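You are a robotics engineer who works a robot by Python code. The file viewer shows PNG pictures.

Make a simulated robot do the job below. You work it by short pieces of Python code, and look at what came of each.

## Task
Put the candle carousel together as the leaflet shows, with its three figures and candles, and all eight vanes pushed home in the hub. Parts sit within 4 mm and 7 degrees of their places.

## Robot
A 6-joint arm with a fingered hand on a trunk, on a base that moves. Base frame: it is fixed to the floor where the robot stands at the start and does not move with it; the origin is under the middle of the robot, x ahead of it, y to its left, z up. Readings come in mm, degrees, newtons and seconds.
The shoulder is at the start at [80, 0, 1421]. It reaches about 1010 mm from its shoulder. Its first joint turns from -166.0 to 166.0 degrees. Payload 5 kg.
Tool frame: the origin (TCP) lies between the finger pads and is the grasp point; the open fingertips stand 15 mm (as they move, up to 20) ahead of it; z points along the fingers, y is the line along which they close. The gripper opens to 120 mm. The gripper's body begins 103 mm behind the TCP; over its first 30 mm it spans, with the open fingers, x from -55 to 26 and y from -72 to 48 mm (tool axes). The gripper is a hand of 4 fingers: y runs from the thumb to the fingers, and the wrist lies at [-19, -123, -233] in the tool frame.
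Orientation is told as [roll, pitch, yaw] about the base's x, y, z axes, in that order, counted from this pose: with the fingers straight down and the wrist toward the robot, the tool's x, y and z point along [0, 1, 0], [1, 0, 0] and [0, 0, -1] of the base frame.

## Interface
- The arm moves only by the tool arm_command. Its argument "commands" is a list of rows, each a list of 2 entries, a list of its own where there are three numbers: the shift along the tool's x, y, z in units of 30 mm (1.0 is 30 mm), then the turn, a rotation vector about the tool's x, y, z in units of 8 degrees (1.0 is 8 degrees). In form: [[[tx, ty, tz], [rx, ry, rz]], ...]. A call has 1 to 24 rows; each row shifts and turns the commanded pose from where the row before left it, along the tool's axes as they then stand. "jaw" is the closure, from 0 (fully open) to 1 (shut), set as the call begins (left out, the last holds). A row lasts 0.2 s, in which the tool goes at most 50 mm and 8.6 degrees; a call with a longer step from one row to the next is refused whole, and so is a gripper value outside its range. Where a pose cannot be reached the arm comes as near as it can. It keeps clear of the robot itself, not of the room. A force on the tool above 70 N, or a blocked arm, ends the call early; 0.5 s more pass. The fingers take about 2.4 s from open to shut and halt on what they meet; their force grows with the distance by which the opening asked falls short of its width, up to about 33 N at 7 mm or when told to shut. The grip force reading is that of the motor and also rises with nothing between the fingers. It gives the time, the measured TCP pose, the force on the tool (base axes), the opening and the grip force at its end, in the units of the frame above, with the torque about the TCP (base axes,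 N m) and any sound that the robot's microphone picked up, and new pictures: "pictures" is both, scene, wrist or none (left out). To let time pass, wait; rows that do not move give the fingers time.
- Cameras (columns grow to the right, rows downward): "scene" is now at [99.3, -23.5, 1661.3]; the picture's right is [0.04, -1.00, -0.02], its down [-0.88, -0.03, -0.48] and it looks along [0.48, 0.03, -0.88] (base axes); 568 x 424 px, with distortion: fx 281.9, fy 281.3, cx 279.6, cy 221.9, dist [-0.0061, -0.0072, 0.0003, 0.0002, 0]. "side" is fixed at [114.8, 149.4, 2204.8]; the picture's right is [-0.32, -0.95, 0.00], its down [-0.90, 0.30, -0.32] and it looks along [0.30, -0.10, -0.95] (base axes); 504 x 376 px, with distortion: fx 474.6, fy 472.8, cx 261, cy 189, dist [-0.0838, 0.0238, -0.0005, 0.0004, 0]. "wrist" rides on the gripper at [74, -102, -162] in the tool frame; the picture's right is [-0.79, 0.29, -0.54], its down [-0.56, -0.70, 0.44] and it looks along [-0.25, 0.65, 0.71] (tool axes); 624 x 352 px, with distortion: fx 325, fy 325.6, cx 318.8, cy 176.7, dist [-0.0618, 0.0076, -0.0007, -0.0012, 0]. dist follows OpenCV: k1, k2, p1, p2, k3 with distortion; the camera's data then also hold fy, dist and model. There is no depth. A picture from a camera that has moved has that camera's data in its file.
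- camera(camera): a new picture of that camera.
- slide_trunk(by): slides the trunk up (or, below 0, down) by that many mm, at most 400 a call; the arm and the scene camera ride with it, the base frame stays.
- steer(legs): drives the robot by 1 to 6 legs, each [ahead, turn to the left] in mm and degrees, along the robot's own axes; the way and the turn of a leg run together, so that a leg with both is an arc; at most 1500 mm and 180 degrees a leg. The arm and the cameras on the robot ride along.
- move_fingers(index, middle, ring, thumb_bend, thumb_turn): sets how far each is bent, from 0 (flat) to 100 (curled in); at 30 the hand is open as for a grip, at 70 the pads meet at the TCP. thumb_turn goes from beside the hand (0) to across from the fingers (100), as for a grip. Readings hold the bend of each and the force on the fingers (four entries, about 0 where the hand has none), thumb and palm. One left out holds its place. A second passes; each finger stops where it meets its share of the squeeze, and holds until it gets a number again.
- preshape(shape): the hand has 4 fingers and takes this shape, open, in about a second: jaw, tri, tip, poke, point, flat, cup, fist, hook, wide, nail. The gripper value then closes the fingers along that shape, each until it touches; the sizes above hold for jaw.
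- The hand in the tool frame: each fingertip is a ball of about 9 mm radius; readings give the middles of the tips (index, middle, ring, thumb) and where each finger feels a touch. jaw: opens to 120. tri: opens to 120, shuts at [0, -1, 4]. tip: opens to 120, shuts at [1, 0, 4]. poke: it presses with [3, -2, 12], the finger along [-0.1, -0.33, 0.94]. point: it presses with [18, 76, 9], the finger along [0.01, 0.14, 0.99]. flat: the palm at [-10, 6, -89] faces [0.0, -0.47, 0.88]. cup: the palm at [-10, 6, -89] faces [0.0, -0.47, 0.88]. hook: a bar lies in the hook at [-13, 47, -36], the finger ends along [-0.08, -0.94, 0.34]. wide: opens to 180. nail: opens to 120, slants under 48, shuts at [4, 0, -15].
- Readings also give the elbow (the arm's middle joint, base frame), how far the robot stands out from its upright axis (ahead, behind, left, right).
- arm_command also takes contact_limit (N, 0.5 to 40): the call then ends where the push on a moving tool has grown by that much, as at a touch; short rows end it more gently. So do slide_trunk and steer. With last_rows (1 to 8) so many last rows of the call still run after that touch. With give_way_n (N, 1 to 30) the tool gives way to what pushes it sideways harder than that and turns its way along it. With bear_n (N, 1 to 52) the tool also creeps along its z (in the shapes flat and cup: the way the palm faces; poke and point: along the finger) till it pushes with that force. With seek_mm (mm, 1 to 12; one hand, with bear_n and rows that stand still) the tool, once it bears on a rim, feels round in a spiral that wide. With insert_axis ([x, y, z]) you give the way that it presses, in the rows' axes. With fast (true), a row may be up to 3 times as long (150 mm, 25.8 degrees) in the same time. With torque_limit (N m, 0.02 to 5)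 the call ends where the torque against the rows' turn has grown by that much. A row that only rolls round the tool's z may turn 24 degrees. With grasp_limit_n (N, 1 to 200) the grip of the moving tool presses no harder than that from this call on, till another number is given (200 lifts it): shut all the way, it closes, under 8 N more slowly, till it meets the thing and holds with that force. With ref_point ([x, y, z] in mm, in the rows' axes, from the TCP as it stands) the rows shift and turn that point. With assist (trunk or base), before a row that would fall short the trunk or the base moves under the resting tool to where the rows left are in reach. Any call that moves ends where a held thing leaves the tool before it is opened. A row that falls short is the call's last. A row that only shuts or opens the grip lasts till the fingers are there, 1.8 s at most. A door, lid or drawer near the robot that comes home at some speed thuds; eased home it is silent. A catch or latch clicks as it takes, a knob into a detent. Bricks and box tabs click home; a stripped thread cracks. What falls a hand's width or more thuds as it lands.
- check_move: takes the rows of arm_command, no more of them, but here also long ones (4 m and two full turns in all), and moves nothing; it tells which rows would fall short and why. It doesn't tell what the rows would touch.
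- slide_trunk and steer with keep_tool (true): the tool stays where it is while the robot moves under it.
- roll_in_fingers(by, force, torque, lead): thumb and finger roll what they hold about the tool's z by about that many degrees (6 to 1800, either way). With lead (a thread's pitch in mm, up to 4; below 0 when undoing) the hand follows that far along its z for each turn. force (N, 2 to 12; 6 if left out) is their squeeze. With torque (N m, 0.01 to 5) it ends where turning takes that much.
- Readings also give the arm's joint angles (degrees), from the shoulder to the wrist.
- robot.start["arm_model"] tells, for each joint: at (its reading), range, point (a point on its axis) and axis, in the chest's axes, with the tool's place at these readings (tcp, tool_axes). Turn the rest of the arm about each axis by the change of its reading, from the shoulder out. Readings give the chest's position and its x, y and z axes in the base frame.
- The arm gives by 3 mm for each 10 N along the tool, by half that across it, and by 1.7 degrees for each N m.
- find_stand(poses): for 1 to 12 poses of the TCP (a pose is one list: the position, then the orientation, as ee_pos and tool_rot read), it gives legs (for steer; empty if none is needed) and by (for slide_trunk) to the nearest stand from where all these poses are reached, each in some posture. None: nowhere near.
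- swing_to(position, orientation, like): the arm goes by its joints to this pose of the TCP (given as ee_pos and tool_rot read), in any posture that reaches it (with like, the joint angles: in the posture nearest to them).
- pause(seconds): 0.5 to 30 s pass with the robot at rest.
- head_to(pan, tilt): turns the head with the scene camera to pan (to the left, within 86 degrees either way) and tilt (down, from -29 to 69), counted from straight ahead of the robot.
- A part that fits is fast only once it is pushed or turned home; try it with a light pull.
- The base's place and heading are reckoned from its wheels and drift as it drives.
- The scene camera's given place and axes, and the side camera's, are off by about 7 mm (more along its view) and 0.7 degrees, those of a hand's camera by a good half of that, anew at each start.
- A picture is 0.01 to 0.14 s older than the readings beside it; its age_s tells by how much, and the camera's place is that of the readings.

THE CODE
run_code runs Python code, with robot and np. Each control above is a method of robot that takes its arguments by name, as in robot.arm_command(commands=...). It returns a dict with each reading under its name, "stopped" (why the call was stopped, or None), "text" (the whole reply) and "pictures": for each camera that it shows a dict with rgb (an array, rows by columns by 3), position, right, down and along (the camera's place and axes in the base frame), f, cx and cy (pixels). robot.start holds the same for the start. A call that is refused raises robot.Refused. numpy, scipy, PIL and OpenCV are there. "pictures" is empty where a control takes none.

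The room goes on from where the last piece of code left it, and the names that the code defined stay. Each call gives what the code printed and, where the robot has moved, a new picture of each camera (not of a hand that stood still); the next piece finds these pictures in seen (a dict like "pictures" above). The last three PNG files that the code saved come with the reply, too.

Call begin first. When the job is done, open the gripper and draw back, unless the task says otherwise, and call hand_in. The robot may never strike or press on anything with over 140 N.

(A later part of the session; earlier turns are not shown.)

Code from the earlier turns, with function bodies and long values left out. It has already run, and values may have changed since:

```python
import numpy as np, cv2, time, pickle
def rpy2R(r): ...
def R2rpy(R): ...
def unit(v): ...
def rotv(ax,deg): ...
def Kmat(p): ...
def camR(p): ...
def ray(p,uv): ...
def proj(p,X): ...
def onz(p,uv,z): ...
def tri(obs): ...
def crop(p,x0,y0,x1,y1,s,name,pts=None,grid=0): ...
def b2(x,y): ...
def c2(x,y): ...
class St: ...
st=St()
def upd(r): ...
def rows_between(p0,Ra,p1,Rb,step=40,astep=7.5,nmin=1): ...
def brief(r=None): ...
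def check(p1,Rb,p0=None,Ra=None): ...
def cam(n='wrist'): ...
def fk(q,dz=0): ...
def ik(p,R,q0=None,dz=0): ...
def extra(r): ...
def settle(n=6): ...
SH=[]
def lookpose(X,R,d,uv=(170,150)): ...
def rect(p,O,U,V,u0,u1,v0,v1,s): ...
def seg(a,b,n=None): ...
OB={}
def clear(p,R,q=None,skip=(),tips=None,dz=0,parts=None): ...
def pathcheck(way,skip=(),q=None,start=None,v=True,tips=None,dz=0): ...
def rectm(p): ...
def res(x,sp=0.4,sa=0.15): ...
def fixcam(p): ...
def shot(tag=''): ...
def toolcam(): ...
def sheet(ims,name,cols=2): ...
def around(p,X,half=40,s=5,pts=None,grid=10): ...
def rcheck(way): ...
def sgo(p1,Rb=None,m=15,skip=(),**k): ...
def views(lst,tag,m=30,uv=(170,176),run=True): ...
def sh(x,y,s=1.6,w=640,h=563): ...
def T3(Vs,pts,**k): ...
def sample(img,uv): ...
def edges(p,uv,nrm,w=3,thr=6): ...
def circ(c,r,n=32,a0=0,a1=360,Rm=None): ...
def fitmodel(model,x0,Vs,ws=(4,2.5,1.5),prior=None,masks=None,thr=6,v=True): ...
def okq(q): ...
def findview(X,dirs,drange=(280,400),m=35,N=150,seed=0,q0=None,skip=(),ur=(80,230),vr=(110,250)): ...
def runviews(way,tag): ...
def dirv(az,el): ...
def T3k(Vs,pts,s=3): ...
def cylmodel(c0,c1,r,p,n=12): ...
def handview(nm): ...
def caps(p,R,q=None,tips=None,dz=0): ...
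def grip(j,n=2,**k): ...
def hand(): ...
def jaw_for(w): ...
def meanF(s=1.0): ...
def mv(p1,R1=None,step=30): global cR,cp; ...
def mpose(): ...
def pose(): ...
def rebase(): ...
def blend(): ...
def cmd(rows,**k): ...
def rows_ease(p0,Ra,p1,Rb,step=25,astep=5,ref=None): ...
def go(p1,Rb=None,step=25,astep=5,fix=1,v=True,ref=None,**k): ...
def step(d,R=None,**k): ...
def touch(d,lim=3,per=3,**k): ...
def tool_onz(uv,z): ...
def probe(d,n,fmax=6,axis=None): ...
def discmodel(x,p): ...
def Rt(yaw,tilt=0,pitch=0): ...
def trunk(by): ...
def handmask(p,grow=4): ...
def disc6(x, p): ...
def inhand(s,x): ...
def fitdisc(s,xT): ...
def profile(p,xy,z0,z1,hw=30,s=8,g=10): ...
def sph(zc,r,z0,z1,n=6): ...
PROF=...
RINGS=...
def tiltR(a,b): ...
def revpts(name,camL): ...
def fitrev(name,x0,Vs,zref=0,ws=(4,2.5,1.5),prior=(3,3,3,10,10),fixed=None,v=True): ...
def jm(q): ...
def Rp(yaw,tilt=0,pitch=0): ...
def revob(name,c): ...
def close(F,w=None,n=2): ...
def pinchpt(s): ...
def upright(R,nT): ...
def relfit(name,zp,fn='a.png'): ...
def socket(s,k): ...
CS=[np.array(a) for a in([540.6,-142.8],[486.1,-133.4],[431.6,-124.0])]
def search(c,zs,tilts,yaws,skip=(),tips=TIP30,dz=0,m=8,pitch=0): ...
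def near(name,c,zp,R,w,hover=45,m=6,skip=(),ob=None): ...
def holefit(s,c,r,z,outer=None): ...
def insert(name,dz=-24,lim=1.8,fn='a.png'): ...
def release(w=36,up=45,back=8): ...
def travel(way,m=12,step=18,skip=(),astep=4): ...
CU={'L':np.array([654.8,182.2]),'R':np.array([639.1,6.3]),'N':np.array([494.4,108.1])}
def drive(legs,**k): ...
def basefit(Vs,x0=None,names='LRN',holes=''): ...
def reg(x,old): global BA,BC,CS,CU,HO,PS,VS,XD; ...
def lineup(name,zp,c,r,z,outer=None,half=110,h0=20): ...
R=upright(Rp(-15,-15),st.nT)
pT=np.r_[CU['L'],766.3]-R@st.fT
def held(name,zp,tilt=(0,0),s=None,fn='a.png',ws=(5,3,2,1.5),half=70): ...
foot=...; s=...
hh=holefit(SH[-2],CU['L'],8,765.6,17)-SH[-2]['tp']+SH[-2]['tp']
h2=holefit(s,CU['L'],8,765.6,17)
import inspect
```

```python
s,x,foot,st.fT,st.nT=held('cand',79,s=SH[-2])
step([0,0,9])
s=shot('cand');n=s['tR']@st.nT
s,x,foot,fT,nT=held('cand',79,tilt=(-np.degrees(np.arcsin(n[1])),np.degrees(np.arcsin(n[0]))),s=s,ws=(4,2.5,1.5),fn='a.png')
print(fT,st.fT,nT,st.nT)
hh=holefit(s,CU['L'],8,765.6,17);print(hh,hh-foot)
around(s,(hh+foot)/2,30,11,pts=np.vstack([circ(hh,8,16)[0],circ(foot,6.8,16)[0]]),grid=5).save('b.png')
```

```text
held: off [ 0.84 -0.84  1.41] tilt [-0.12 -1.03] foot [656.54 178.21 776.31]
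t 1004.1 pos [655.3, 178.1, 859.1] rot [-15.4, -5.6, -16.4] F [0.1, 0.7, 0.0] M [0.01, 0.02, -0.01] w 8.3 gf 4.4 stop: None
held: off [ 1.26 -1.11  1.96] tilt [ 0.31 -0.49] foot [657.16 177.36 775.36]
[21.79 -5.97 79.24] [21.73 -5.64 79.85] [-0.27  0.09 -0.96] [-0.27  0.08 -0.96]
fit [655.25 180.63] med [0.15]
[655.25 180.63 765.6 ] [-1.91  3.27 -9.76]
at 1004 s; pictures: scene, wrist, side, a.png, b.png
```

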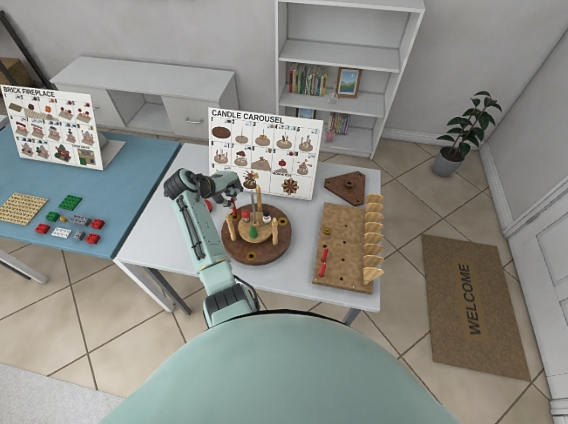

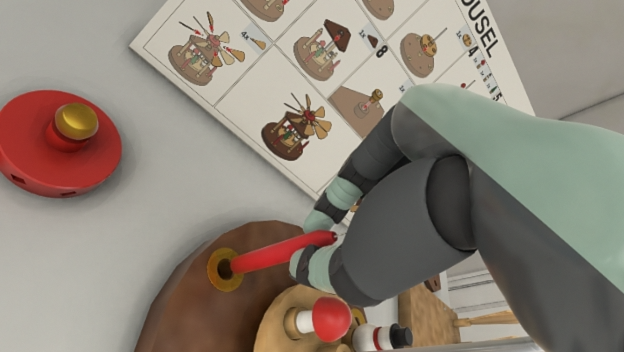

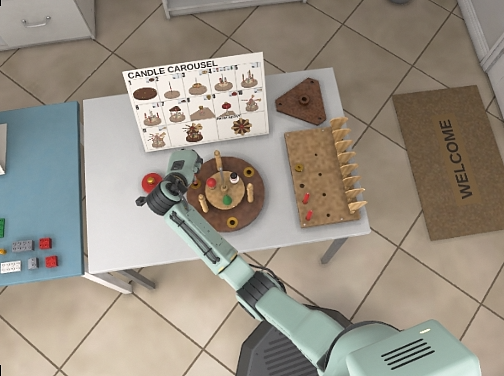

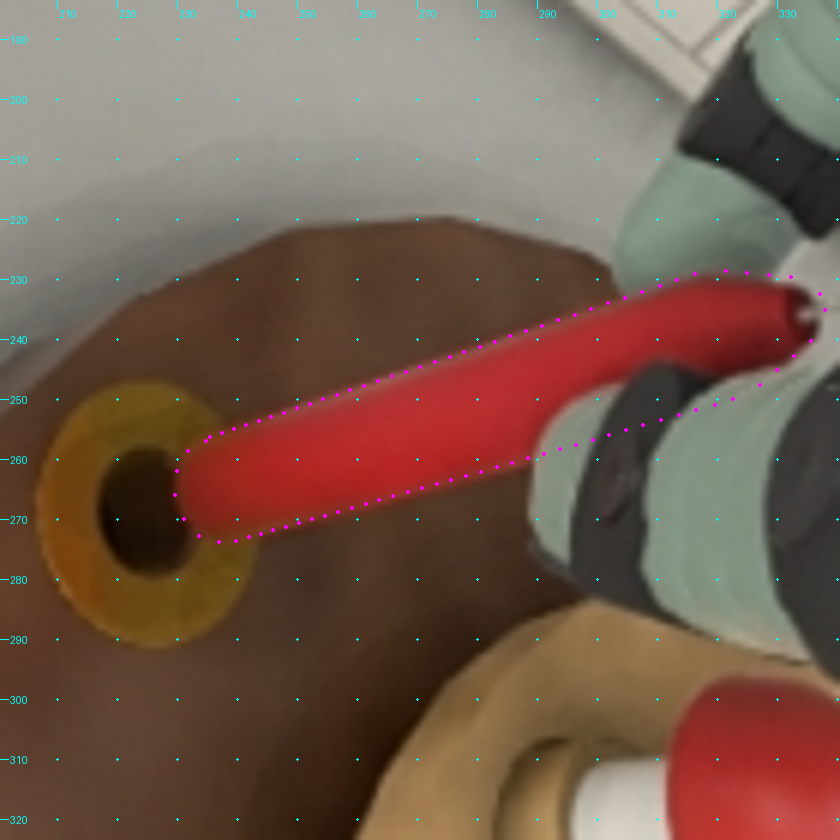

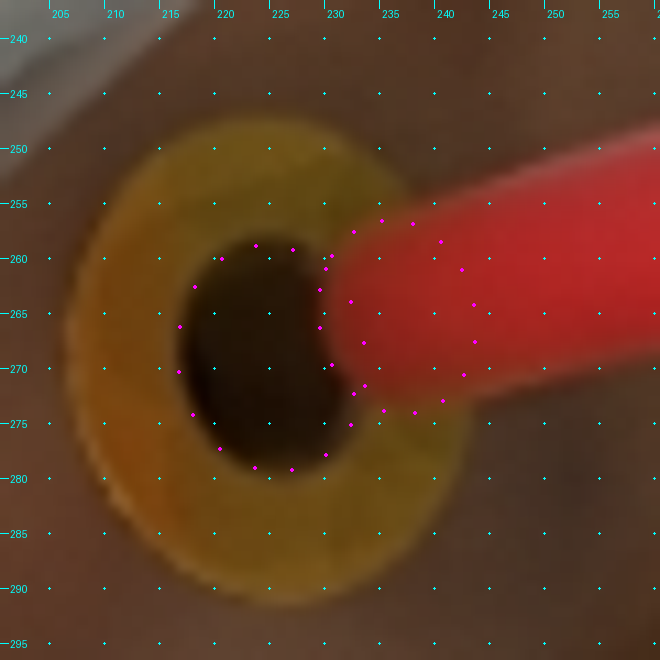

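```python
st.fT,st.nT=fT,nT
step([-1.6,2.6,-5])
s=shot('cand');ft=s['tp']+s['tR']@st.fT;print(ft)
around(s,hh,30,11,pts=np.vstack([circ(hh,8,16)[0],circ(ft,6.8,16)[0]]),grid=5).save('b.png')
insert('cand',dz=-28)
```

```text
t 1005.4 pos [652.6, 181.2, 853.8] rot [-15.4, -5.6, -16.4] F [0.8, -0.3, -0.1] M [0.0, 0.03, -0.01] w 8.3 gf 3.8 stop: None
[654.96 180.87 770.75]
   >> stopped in row 22: the force on the tool changed by as much as was asked; the commanded pose now lies on the row's line, as far along as the tool got
t 1010.3 pos [653.3, 180.4, 831.7] rot [-15.4, -5.6, -16.4] F [0.0, 0.4, -0.6] M [-0.03, 0.02, -0.02] w 8.3 gf 4.3 stop: stopped in row 22: the force on the tool changed by as much as was asked; the commanded pose now lies on the row's line, as far along as the tool got
   moved [  1.04  -1.02 -22.75] meanF [ 0.12 -0.04  0.3 ]
foot [655.89 180.24 748.74]
  w 8.3 gf 4.1 ff [4.2, 0.1, 0.1, 0.1, 4.3, 0.0] tips [[1.8, 13.8, 6.1], [-11.0, -4.4, -64.9], [-33.2, -7.3, -74.3], [0.0, -14.5, 4.8]] [[2.3, 7.5, 5.0], None, None, [0.2, -7.6, 3.6]]
at 1011 s; pictures: scene, wrist, side, b.png, a.png
```

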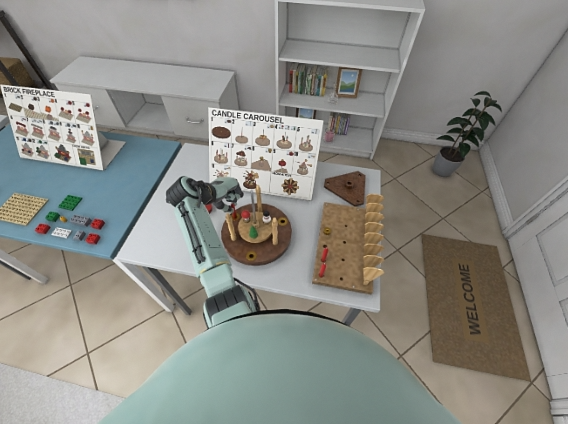

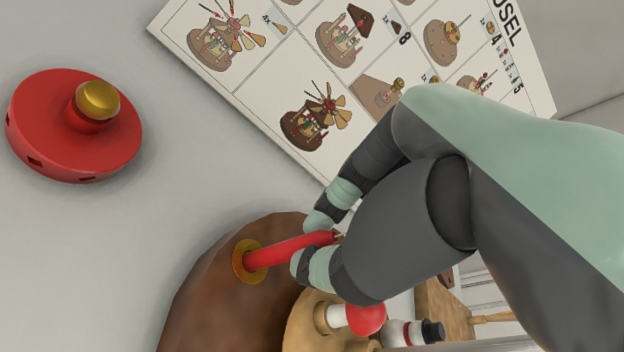

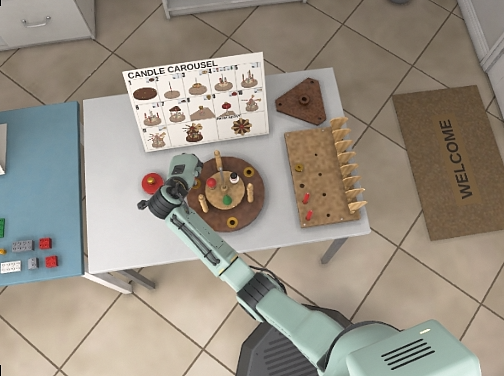

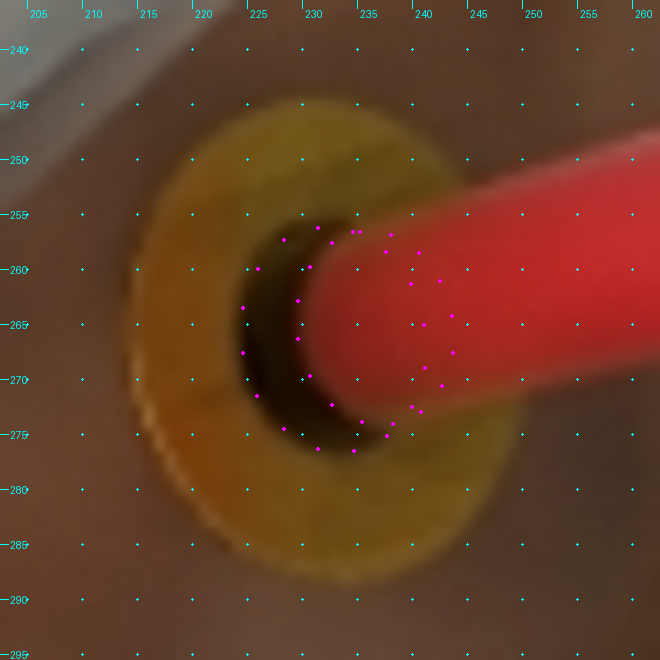

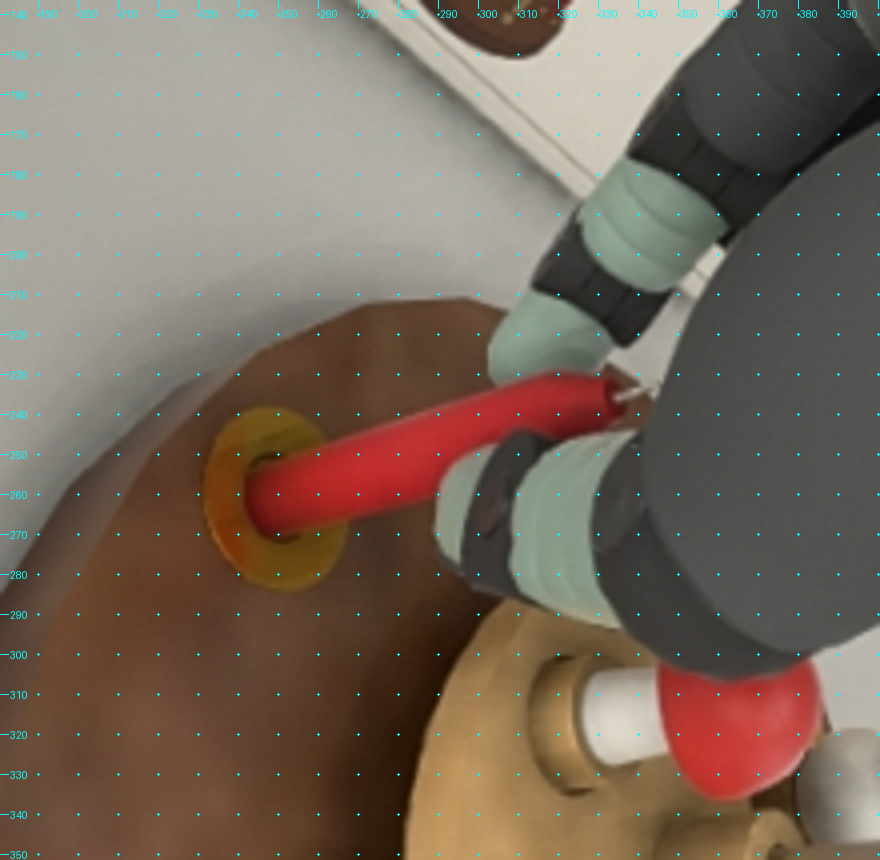

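```python
touch([0,0,-6],lim=2.2,per=.7)
s=shot('cand');foot=s['tp']+s['tR']@st.fT;print(foot);hand()
print(PROF['cand'],PROF['candin'])
print({k:np.round(v.mean(0),1) for k,v in OB.items()})
```

```text
>> stopped in row 5: the force on the tool changed by as much as was asked; the commanded pose now lies on the row's line, as far along as the tool got
t 1012.9 pos [653.0, 180.4, 831.6] rot [-15.4, -5.6, -16.4] F [-0.6, -0.2, 1.0] M [0.0, 0.0, 0.03] w 8.3 gf 3.9 stop: stopped in row 5: the force on the tool changed by as much as was asked; the commanded pose now lies on the row's line, as far along as the tool got
   moved [-0.1  0.   0. ] meanF [0.   0.06 0.08]
[655.54 180.24 748.74]
  w 8.3 gf 4.1 ff [4.2, 0.1, 0.0, 0.1, 4.2, 0.1] tips [[1.8, 13.8, 6.1], [-11.0, -4.4, -64.9], [-33.2, -7.3, -74.3], [0.0, -14.5, 4.8]] [[2.1, 7.6, 5.2], None, None, [0.2, -6.7, 4.3]]
[(-0.5, 6.2), (0.3, 6.8), (86, 6.8), (97, 3), (97.1, 0.8), (104.5, 0.8)] [(20, 6.8), (86, 6.8), (97, 3), (97.1, 0.8), (104.5, 0.8)]
{'leaf': array([861.2, 100.3, 866.6]), 'rod': array([597.1,  98.3, 871.5]), 'base': array([597.1,  98.3, 765. ]), 'hub': array([706.7, 314.7, 768.5]), 'disc': array([597.1,  98.3, 795.4]), 'mush': array([620.3, 132.7, 818.1]), 'snow': array([614.9,  61.6, 821.3]), 'tree': array([556.2, 101.5, 823.8]), 'cand1': array([ 486.8, -133.9,  798.8]), 'cand2': array([ 432.3, -124.4,  798.8]), 'vane0': array([ 404.6, -264.7,  821. ]), 'vane1': array([ 444.5, -271.9,  821. ]), 'vane2': array([ 484.5, -279.1,  821. ]), 'vane3': array([ 524.4, -286.4,  821. ]), 'vane4': array([ 564.4, -293.6,  821. ]), 'vane5': array([ 604.3, -300.8,  821. ]), 'vane6': array([ 644.3, -308.1,  821. ]), 'vane7': array([ 684.2, -315.3,  821. ]), 'postF': array([680.7,  90.6, 833.1]), 'postL': array([561.5, 174.5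, 833.1]), 'postR': array([548.7,  29.7, 833.1])}
at 1014 s; pictures: scene, wrist, side
```

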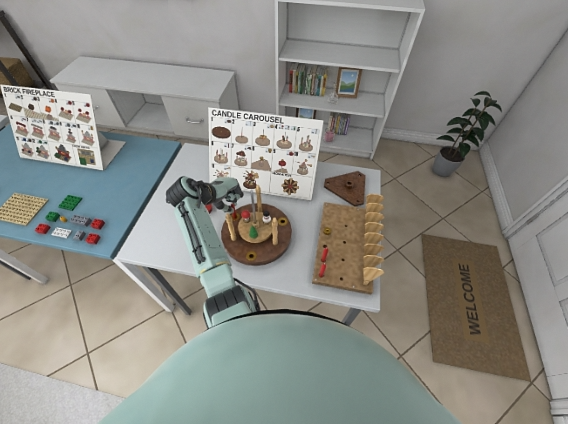

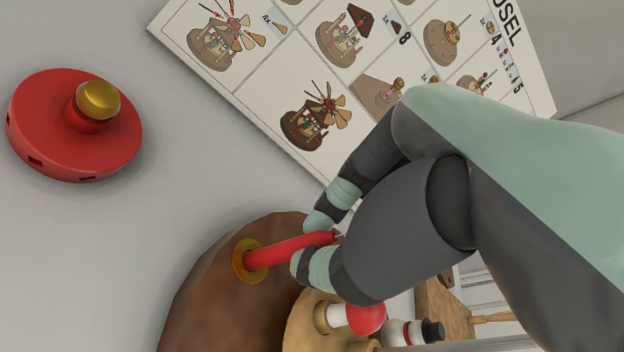

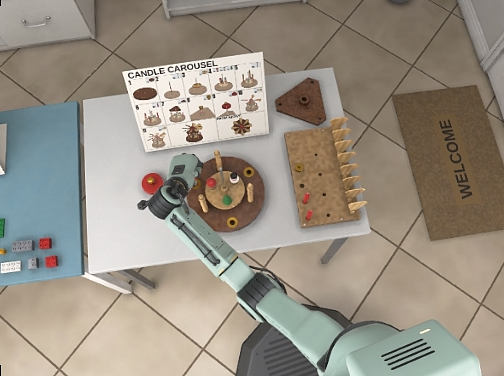

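```python
release(30)
OB['candL']=revob('cand',[*CU['L'],748.7]) if True else None
print(type(OB['candL']), None if OB['candL'] is None else OB['candL'].shape)
s=shot('c');around(s,[*CU['L'],800],100,4).save('a.png')
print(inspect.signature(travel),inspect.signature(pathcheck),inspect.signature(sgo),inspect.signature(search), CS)
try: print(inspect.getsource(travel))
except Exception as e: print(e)
```

```text
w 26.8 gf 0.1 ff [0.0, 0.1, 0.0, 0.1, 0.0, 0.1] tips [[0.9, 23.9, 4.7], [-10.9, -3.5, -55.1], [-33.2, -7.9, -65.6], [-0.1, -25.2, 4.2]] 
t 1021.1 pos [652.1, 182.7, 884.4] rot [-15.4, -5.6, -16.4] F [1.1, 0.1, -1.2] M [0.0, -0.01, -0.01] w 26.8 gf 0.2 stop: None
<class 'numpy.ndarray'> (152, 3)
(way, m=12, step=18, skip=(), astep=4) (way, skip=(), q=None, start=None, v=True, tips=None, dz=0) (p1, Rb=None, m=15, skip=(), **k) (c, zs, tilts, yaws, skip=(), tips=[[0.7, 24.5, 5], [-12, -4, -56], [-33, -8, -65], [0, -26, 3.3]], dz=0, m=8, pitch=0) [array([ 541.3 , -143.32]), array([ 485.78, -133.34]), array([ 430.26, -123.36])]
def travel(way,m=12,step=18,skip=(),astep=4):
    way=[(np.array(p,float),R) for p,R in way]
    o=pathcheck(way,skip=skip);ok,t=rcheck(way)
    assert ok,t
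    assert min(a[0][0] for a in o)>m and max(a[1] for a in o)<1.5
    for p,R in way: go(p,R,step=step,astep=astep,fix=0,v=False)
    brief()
at 1021 s; pictures: scene, wrist, side, a.png
```

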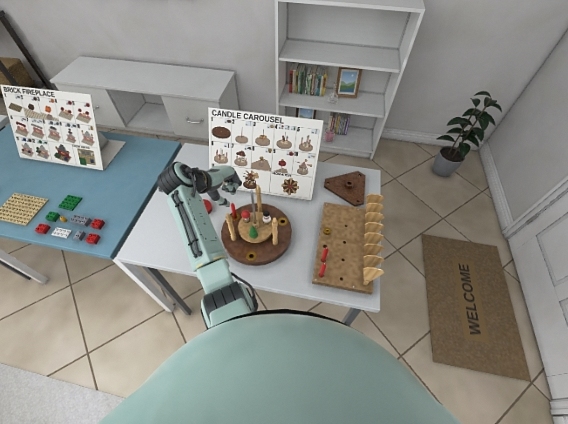

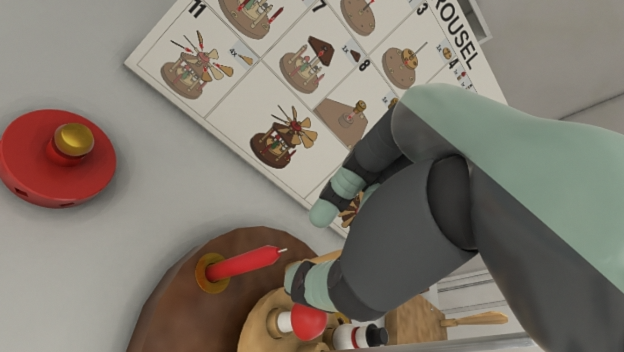

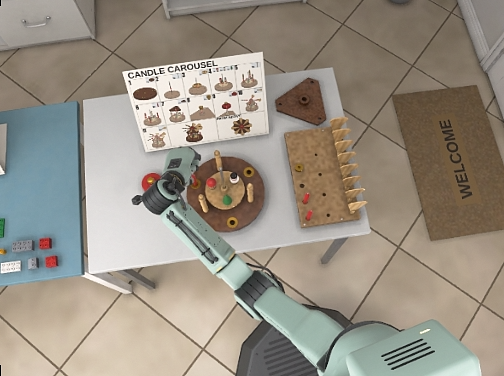

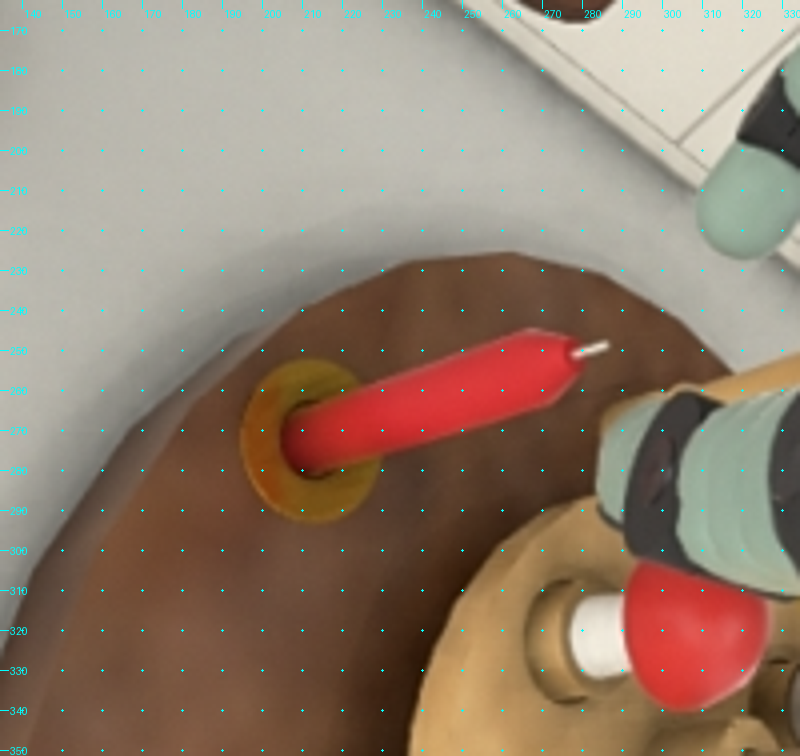

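```python
print(OB['candL'].min(0),OB['candL'].max(0))
x,mm=fitrev('candin',[*CU['L'],748.7,0,0],[s],prior=(1,1,3,5,5));print(x)
p,R=pose()
Rg=Rp(45,-15)
c1=OB['cand1'].mean(0)[:2]
way=[([650,185,1040],R),([560,40,1040],Rp(15,-15)),([*c1,1020],Rg),([*c1,900],Rg)]
o=pathcheck(way);print(rcheck([(np.array(a,float),b) for a,b in way]))
```

```text
[649.02 174.77 748.7 ] [662.62 188.37 853.2 ]
fit [654.61 181.76 758.17  -2.99  -1.8 ] med [0.09]
[654.61 181.76 758.17  -2.99  -1.8 ]
[ 650.  185. 1040.] [-15.4  -5.6 -16.4] clear (48.3, 'th', 'candL') ikerr 0.0 jump 3 [ -28.47   39.07    0.     92.11  -39.98 -102.06   21.18]
[ 560.   40. 1040.] [-14.97  -3.26  13.9 ] clear (46.0, 'th', 'rod') ikerr 0.0 jump 8 [  -7.32   22.09    0.    126.72   -7.78 -106.04  -16.5 ]
[ 486.81 -133.86 1020.  ] [-14.97  -3.26  43.9 ] clear (84.4, 'f0', 'rod') ikerr 0.0 jump 7 [  30.01   18.86    0.    127.18   38.06 -113.13  -53.04]
[ 486.81 -133.86  900.  ] [-14.97  -3.26  43.9 ] clear (41.6, 'th', 'cand1') ikerr 0.0 jump 4 [ 29.94   7.59   0.   117.94  34.75 -96.52 -65.55]
(True, 'every row is in reach')
at 1021 s; pictures: scene, wrist, side
```

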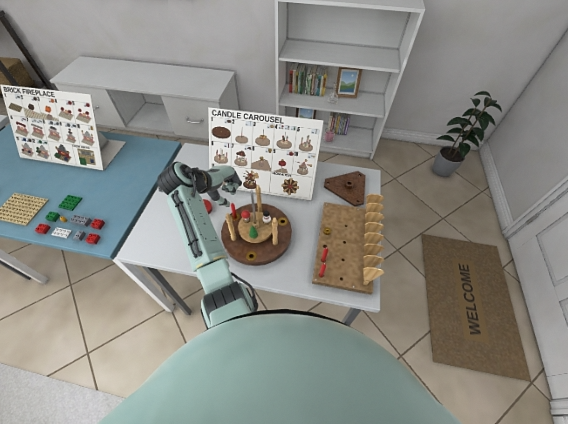

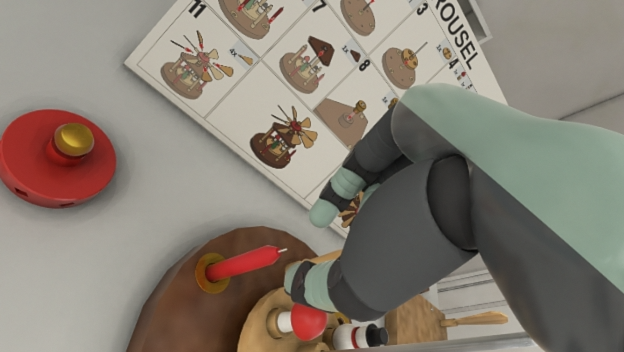

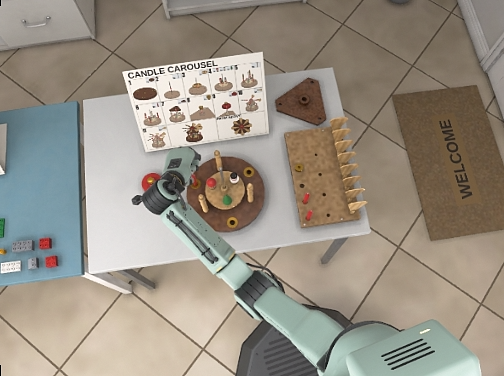

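```python
sL=s
travel(way[:1]);sL2=shot('c')
x,mm=fitrev('candin',[*CU['L'],748.7,0,0],[sL,sL2],prior=(1,1,5,5,5));print(x)
sheet([around(q,[*CU['L'],800],60,7,pts=mm(q)) for q in (sL,sL2)],'b.png')
travel(way[1:])
c,e=near('candin',[*c1,745],79,Rg,30,ob='cand1')
```

```text
[ 650.  185. 1040.] [-15.4  -5.6 -16.4] clear (48.3, 'th', 'candL') ikerr 0.0 jump 3 [ -28.47   39.07    0.     92.11  -39.98 -102.06   21.18]
t 1024.7 pos [649.8, 186.1, 1040.9] rot [-15.4, -5.6, -16.4] F [-0.2, 0.3, -0.8] M [-0.03, 0.01, 0.02] w 26.8 gf 0.1 stop: None
fit [654.83 181.92 753.87  -0.58  -0.56] med [0.28, 0.36]
[654.83 181.92 753.87  -0.58  -0.56]
[ 560.   40. 1040.] [-14.97  -3.26  13.9 ] clear (46.0, 'th', 'rod') ikerr 0.0 jump 8 [  -7.31   22.08    0.    126.74   -7.77 -106.05  -16.5 ]
[ 486.81 -133.86 1020.  ] [-14.97  -3.26  43.9 ] clear (84.4, 'f0', 'rod') ikerr 0.0 jump 7 [  30.03   18.86    0.    127.19   38.07 -113.13  -53.04]
[ 486.81 -133.86  900.  ] [-14.97  -3.26  43.9 ] clear (41.6, 'th', 'cand1') ikerr 0.0 jump 4 [ 29.95   7.59   0.   117.95  34.77 -96.52 -65.56]
t 1042.5 pos [487.9, -132.2, 898.1] rot [-15.1, -3.6, 44.3] F [0.8, 0.2, -0.4] M [-0.01, 0.02, -0.04] w 26.8 gf 0.0 stop: None
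[ 486.9  -133.17  873.37] [-14.97  -3.26  43.9 ] clear (39.4, 'th', 'cand2') ikerr 0.0 jump 2 [ 27.32   6.14   0.   114.8   32.47 -91.81 -66.65]
[ 486.9  -133.17  828.37] [-14.97  -3.26  43.9 ] clear (24.8, 'th', 'cand2') ikerr 0.0 jump 3 [ 27.39   3.92   0.   109.48  32.6  -85.48 -70.77]
t 1046.4 pos [487.3, -131.3, 870.9] rot [-15.1, -3.6, 44.3] F [0.1, -0.6, -0.7] M [0.03, 0.0, 0.03] w 26.8 gf 0.0 stop: None
fit [ 486.18 -133.08  745.      0.22    0.01] med [0.17]
hover err [-0.62  0.78  0.  ]
t 1050.4 pos [488.1, -132.5, 828.1] rot [-15.1, -3.6, 44.3] F [0.1, -0.2, 0.0] M [-0.03, -0.02, -0.01] w 26.8 gf 0.1 stop: None
fit [ 488.33 -133.81  824.08    0.32    0.84] med [0.23]
pinch err [-0.2  -0.62  0.73]
at 1050 s; pictures: scene, wrist, side, b.png, a.png
```

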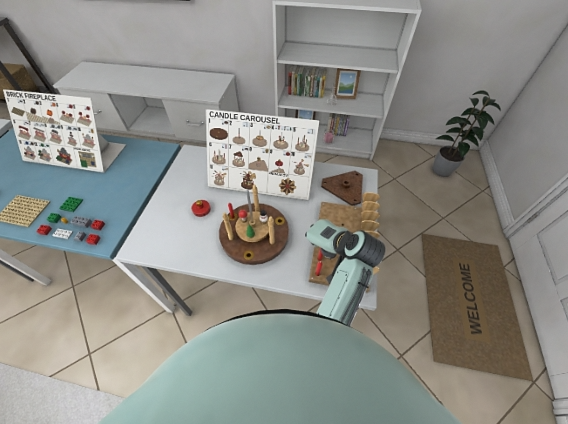

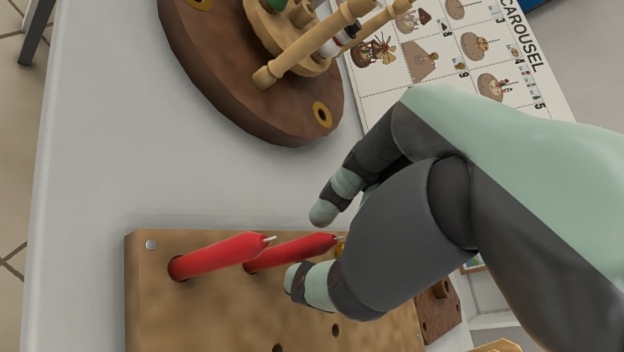

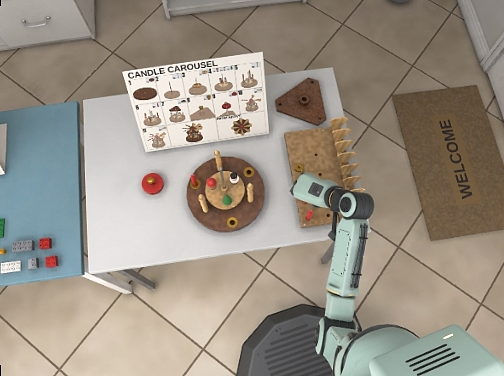

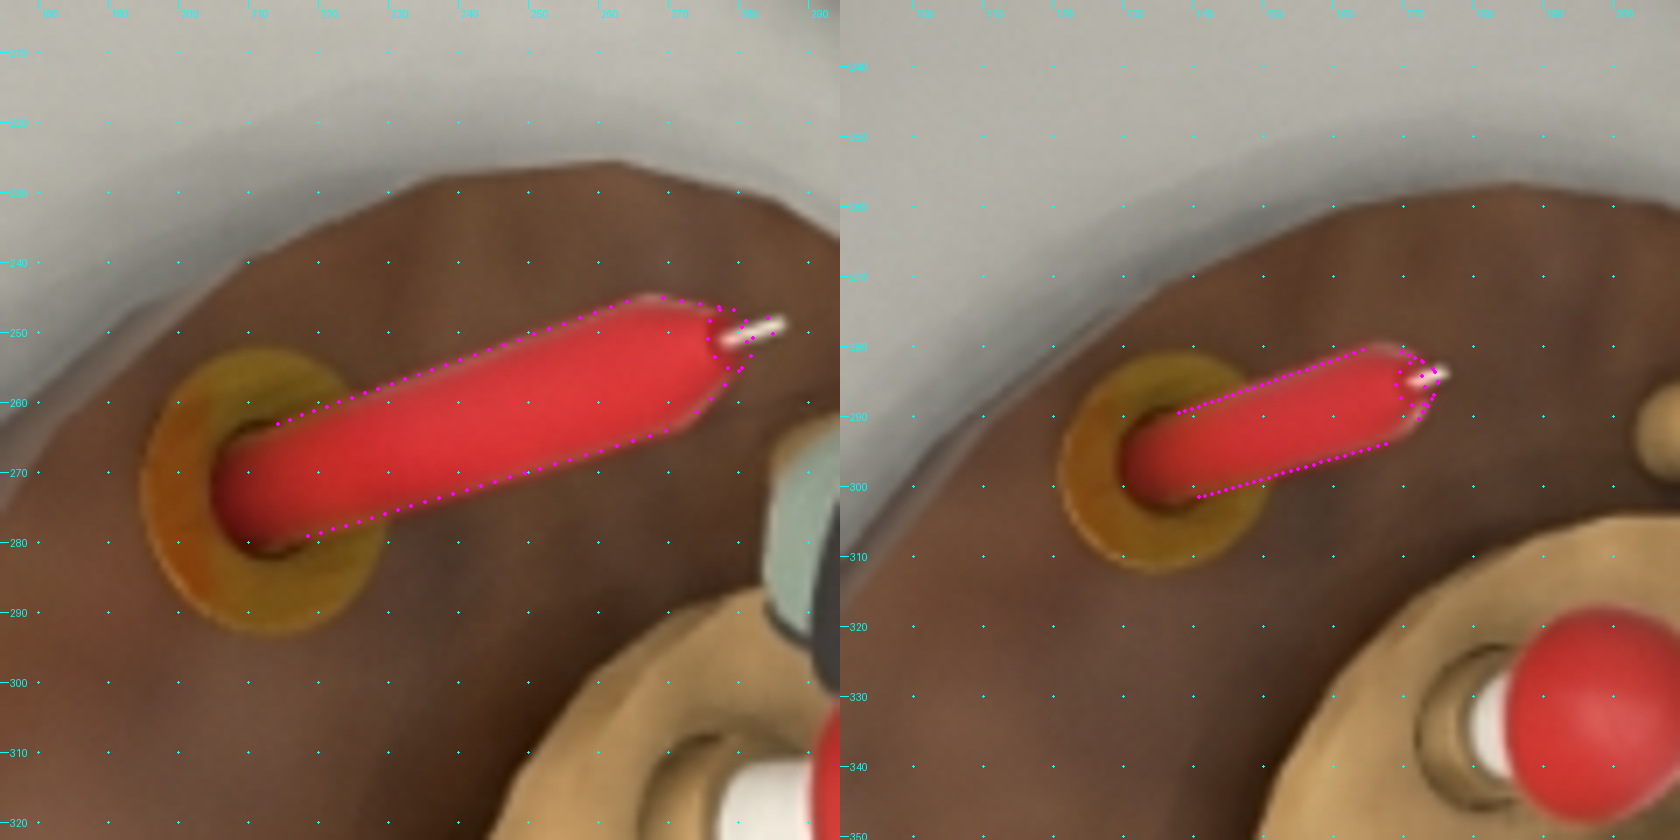

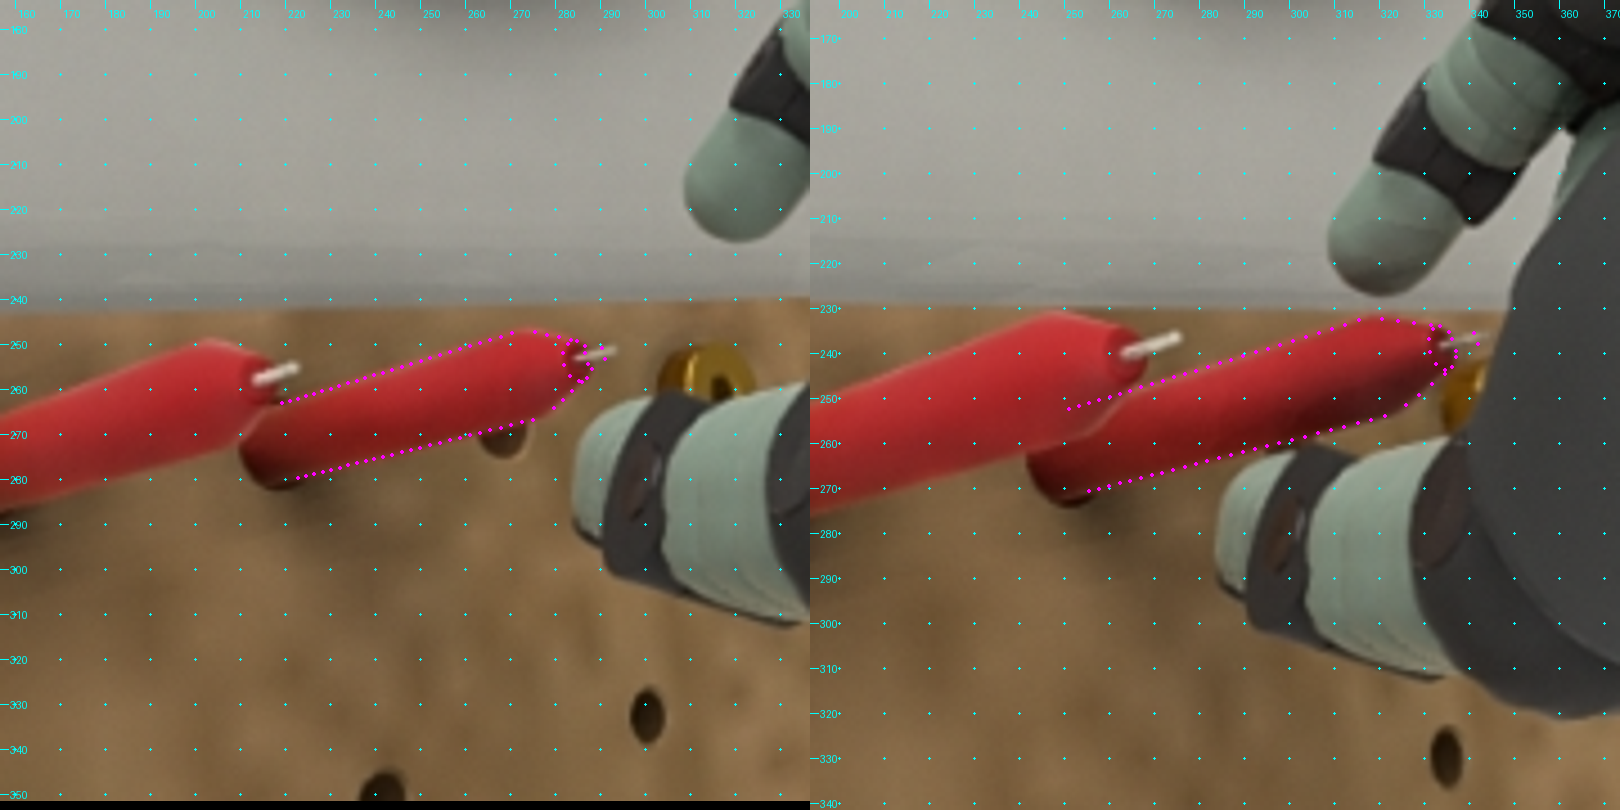

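```python
step(e*[.75,.75,0]);close(4,w=20);hand()
touch([0,0,24],lim=2.5,per=1.5);step([0,0,45]);hand()
s,x,foot,st.fT,st.nT=held('cand',79)
Rq=Rp(40,-15)
way=[([490,-130,930],Rq),([*(CU['R']+[-8,-30]),900],Rq),([*CU['R'],872],Rq),([*CU['R'],832],Rq)]
o=pathcheck(way)
```

```text
t 1052.5 pos [487.2, -132.9, 826.9] rot [-15.1, -3.6, 44.3] F [-0.8, -0.1, -0.2] M [0.0, 0.01, 0.0] w 26.8 gf 0.0 stop: None
  w 21.8 gf 0.1 ff [0.0, 0.1, 0.0, 0.0, 0.0, 0.1] tips [[2.5, 18.7, 5.5], [-12.3, -4.0, -55.5], [-32.5, -8.4, -64.9], [-0.6, -20.2, 2.8]] 
  w 11.4 gf 4.5 ff [3.5, 0.1, 0.0, 0.0, 3.4, 0.1] tips [[2.5, 13.0, 4.7], [-11.9, -3.2, -62.3], [-31.4, -7.9, -70.7], [-0.4, -16.0, 2.3]] [[1.4, 6.2, 4.1], None, None, [1.1, -8.1, 4.8]]
  w 11.1 gf 4.0 ff [3.3, 0.1, 0.1, 0.0, 3.5, 0.0] tips [[2.5, 13.0, 4.7], [-11.9, -4.4, -64.1], [-32.0, -7.3, -72.6], [-0.4, -16.0, 2.3]] [[2.4, 6.5, 4.5], None, None, [1.0, -8.0, 3.6]]
  w 11.1 gf 4.0 ff [3.3, 0.1, 0.1, 0.0, 3.5, 0.0] tips [[2.5, 13.0, 4.7], [-11.9, -4.4, -64.1], [-32.0, -7.3, -72.6], [-0.4, -16.0, 2.3]] [[2.4, 6.5, 4.5], None, None, [1.0, -8.0, 3.6]]
t 1061.0 pos [487.0, -132.3, 849.6] rot [-15.1, -3.6, 44.3] F [1.0, -0.3, -0.2] M [0.02, -0.01, 0.01] w 9.5 gf 3.5 stop: None
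   moved [ 0.2   0.62 21.58] meanF [ 0.26  0.12 -0.04]
t 1067.3 pos [488.3, -133.4, 897.1] rot [-15.1, -3.6, 44.3] F [0.1, 0.4, 0.1] M [0.0, 0.01, 0.0] w 8.9 gf 4.1 stop: None
  w 8.9 gf 4.1 ff [3.5, 0.0, 0.0, 0.1, 3.5, 0.1] tips [[2.0, 14.0, 4.8], [-11.3, -3.1, -65.7], [-32.0, -7.3, -72.6], [-0.2, -15.7, 4.3]] [[1.5, 7.8, 5.7], None, None, [0.8, -7.0, 3.2]]
held: off [0.6  0.14 0.7 ] tilt [-0.18 -0.42] foot [ 489.52 -133.28  813.67]
[ 490. -130.  930.] [-14.97  -3.26  38.9 ] clear (66.8, 'th', 'cand2') ikerr 0.0 jump 5 [ 25.48   8.85   0.   121.98  29.27 -97.39 -56.81]
[631.95 -24.32 900.  ] [-14.97  -3.26  38.9 ] clear (64.9, 'f0', 'postF') ikerr 0.0 jump 4 [  6.92  20.15   0.    99.45  18.32 -81.06 -47.45]
[639.95   5.68 872.  ] [-14.97  -3.26  38.9 ] clear (27.2, 'f0', 'postF') ikerr 0.0 jump 3 [  3.41  19.43   0.    95.48  16.39 -75.65 -45.84]
[639.95   5.68 832.  ] [-14.97  -3.26  38.9 ] clear (22.8, 'f0', 'postF') ikerr 0.0 jump 3 [  3.48  17.94   0.    90.77  16.99 -69.74 -47.76]
at 1067 s; pictures: scene, wrist, side, a.png
```

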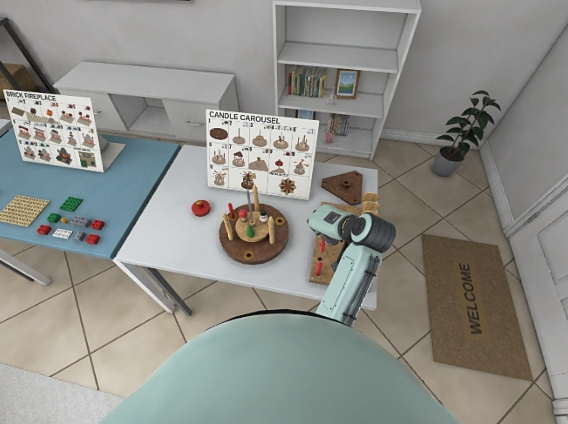

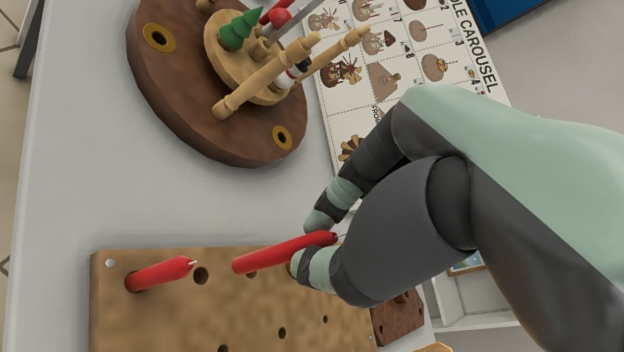

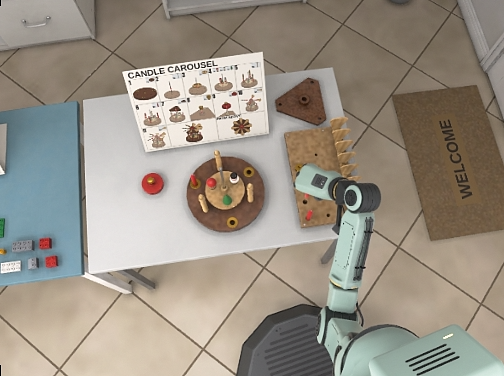

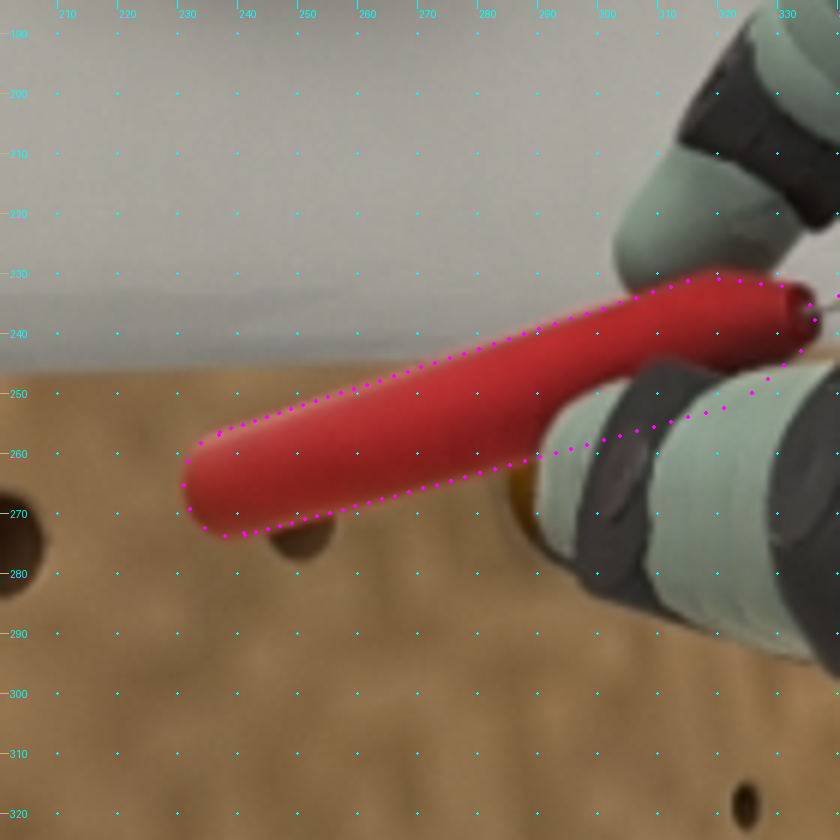

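```python
def lineup2(name,zp,c,r,z,outer=None,half=70,h0=22,h1=13):
    R=upright(pose()[1],st.nT);T=np.r_[c[:2],z];ds=[];ims=[]
    go(T+[0,0,h0]-R@st.fT,R,step=8)
    for h in (h1,5.0):
        s=shot(name);n=s['tR']@st.nT
        s,x,foot,fT,nT=held(name,zp,tilt=(-np.degrees(np.arcsin(n[1])),np.degrees(np.arcsin(n[0]))),s=s,half=half,ws=(3,2,1.5),fn='a.png')
        print('dfT',fT-st.fT)
        st.fT,st.nT=fT,nT
        hh=holefit(s,c,r,z,outer);d=hh-foot;ds.append(pose()[0][:2]+d[:2]);print('hole',hh,'d',d)
        ims.append(around(s,(hh+foot)/2,25,11,pts=np.vstack([circ(hh,r,16)[0],circ(foot,PROF[name][1][1],16)[0]]),grid=5))
        go(np.r_[ds[-1]*.65+ds[0]*.35,pose()[0][2]+d[2]+h],step=3)
    s=shot(name);ft=s['tp']+s['tR']@st.fT;hh=holefit(s,hh,r,z,outer);print('last',hh-ft)
    ims.append(around(s,hh,25,11,grid=5,pts=np.vstack([circ(hh,r,16)[0],circ(ft,PROF[name][1][1],16)[0]])));sheet(ims,'l.png',3)
travel(way[:2])
lineup2('cand',79,CU['R'],8,765.6,outer=17)
```

```text
[ 490. -130.  930.] [-14.97  -3.26  38.9 ] clear (66.8, 'th', 'cand2') ikerr 0.0 jump 5 [ 25.48   8.85   0.   121.98  29.27 -97.39 -56.81]
[631.95 -24.32 900.  ] [-14.97  -3.26  38.9 ] clear (64.9, 'f0', 'postF') ikerr 0.0 jump 4 [  6.92  20.15   0.    99.45  18.32 -81.06 -47.45]
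t 1076.5 pos [632.5, -21.9, 900.5] rot [-15.0, -3.2, 39.0] F [1.1, -0.2, 0.4] M [0.0, -0.02, -0.01] w 11.6 gf 4.4 stop: None
t 1080.5 pos [639.1, 7.1, 871.1] rot [-14.4, -3.4, 38.8] F [-0.9, -0.6, -0.3] M [0.0, -0.02, -0.02] w 10.1 gf 3.7 stop: None
held: off [ 0.52 -0.17  0.61] tilt [2.39 2.28] foot [636.87  10.29 786.94]
dfT [ 4.34 -0.03 -0.6 ]
fit [639.54   5.49] med [0.17]
hole [639.54   5.49 765.6 ] d [  2.67  -4.81 -21.34]
t 1082.6 pos [641.9, 2.3, 861.0] rot [-14.4, -3.4, 38.8] F [-0.3, 0.8, 0.1] M [0.0, 0.0, 0.02] w 11.6 gf 4.1 stop: None
held: off [ 0.2  -0.02  0.23] tilt [0.39 0.66] foot [642.58   1.85 778.01]
dfT [-3.57  0.15  0.47]
fit [639.88   5.49] med [0.26]
hole [639.88   5.49 765.6 ] d [ -2.7    3.64 -12.41]
t 1084.9 pos [641.9, 4.8, 853.1] rot [-14.4, -3.4, 38.8] F [0.8, 1.0, -0.6] M [-0.03, -0.02, 0.03] w 11.6 gf 3.6 stop: None
fit [640.85   6.13] med [0.21]
last [-1.09  0.81 -3.9 ]
at 1085 s; pictures: scene, wrist, side, a.png, l.png
```

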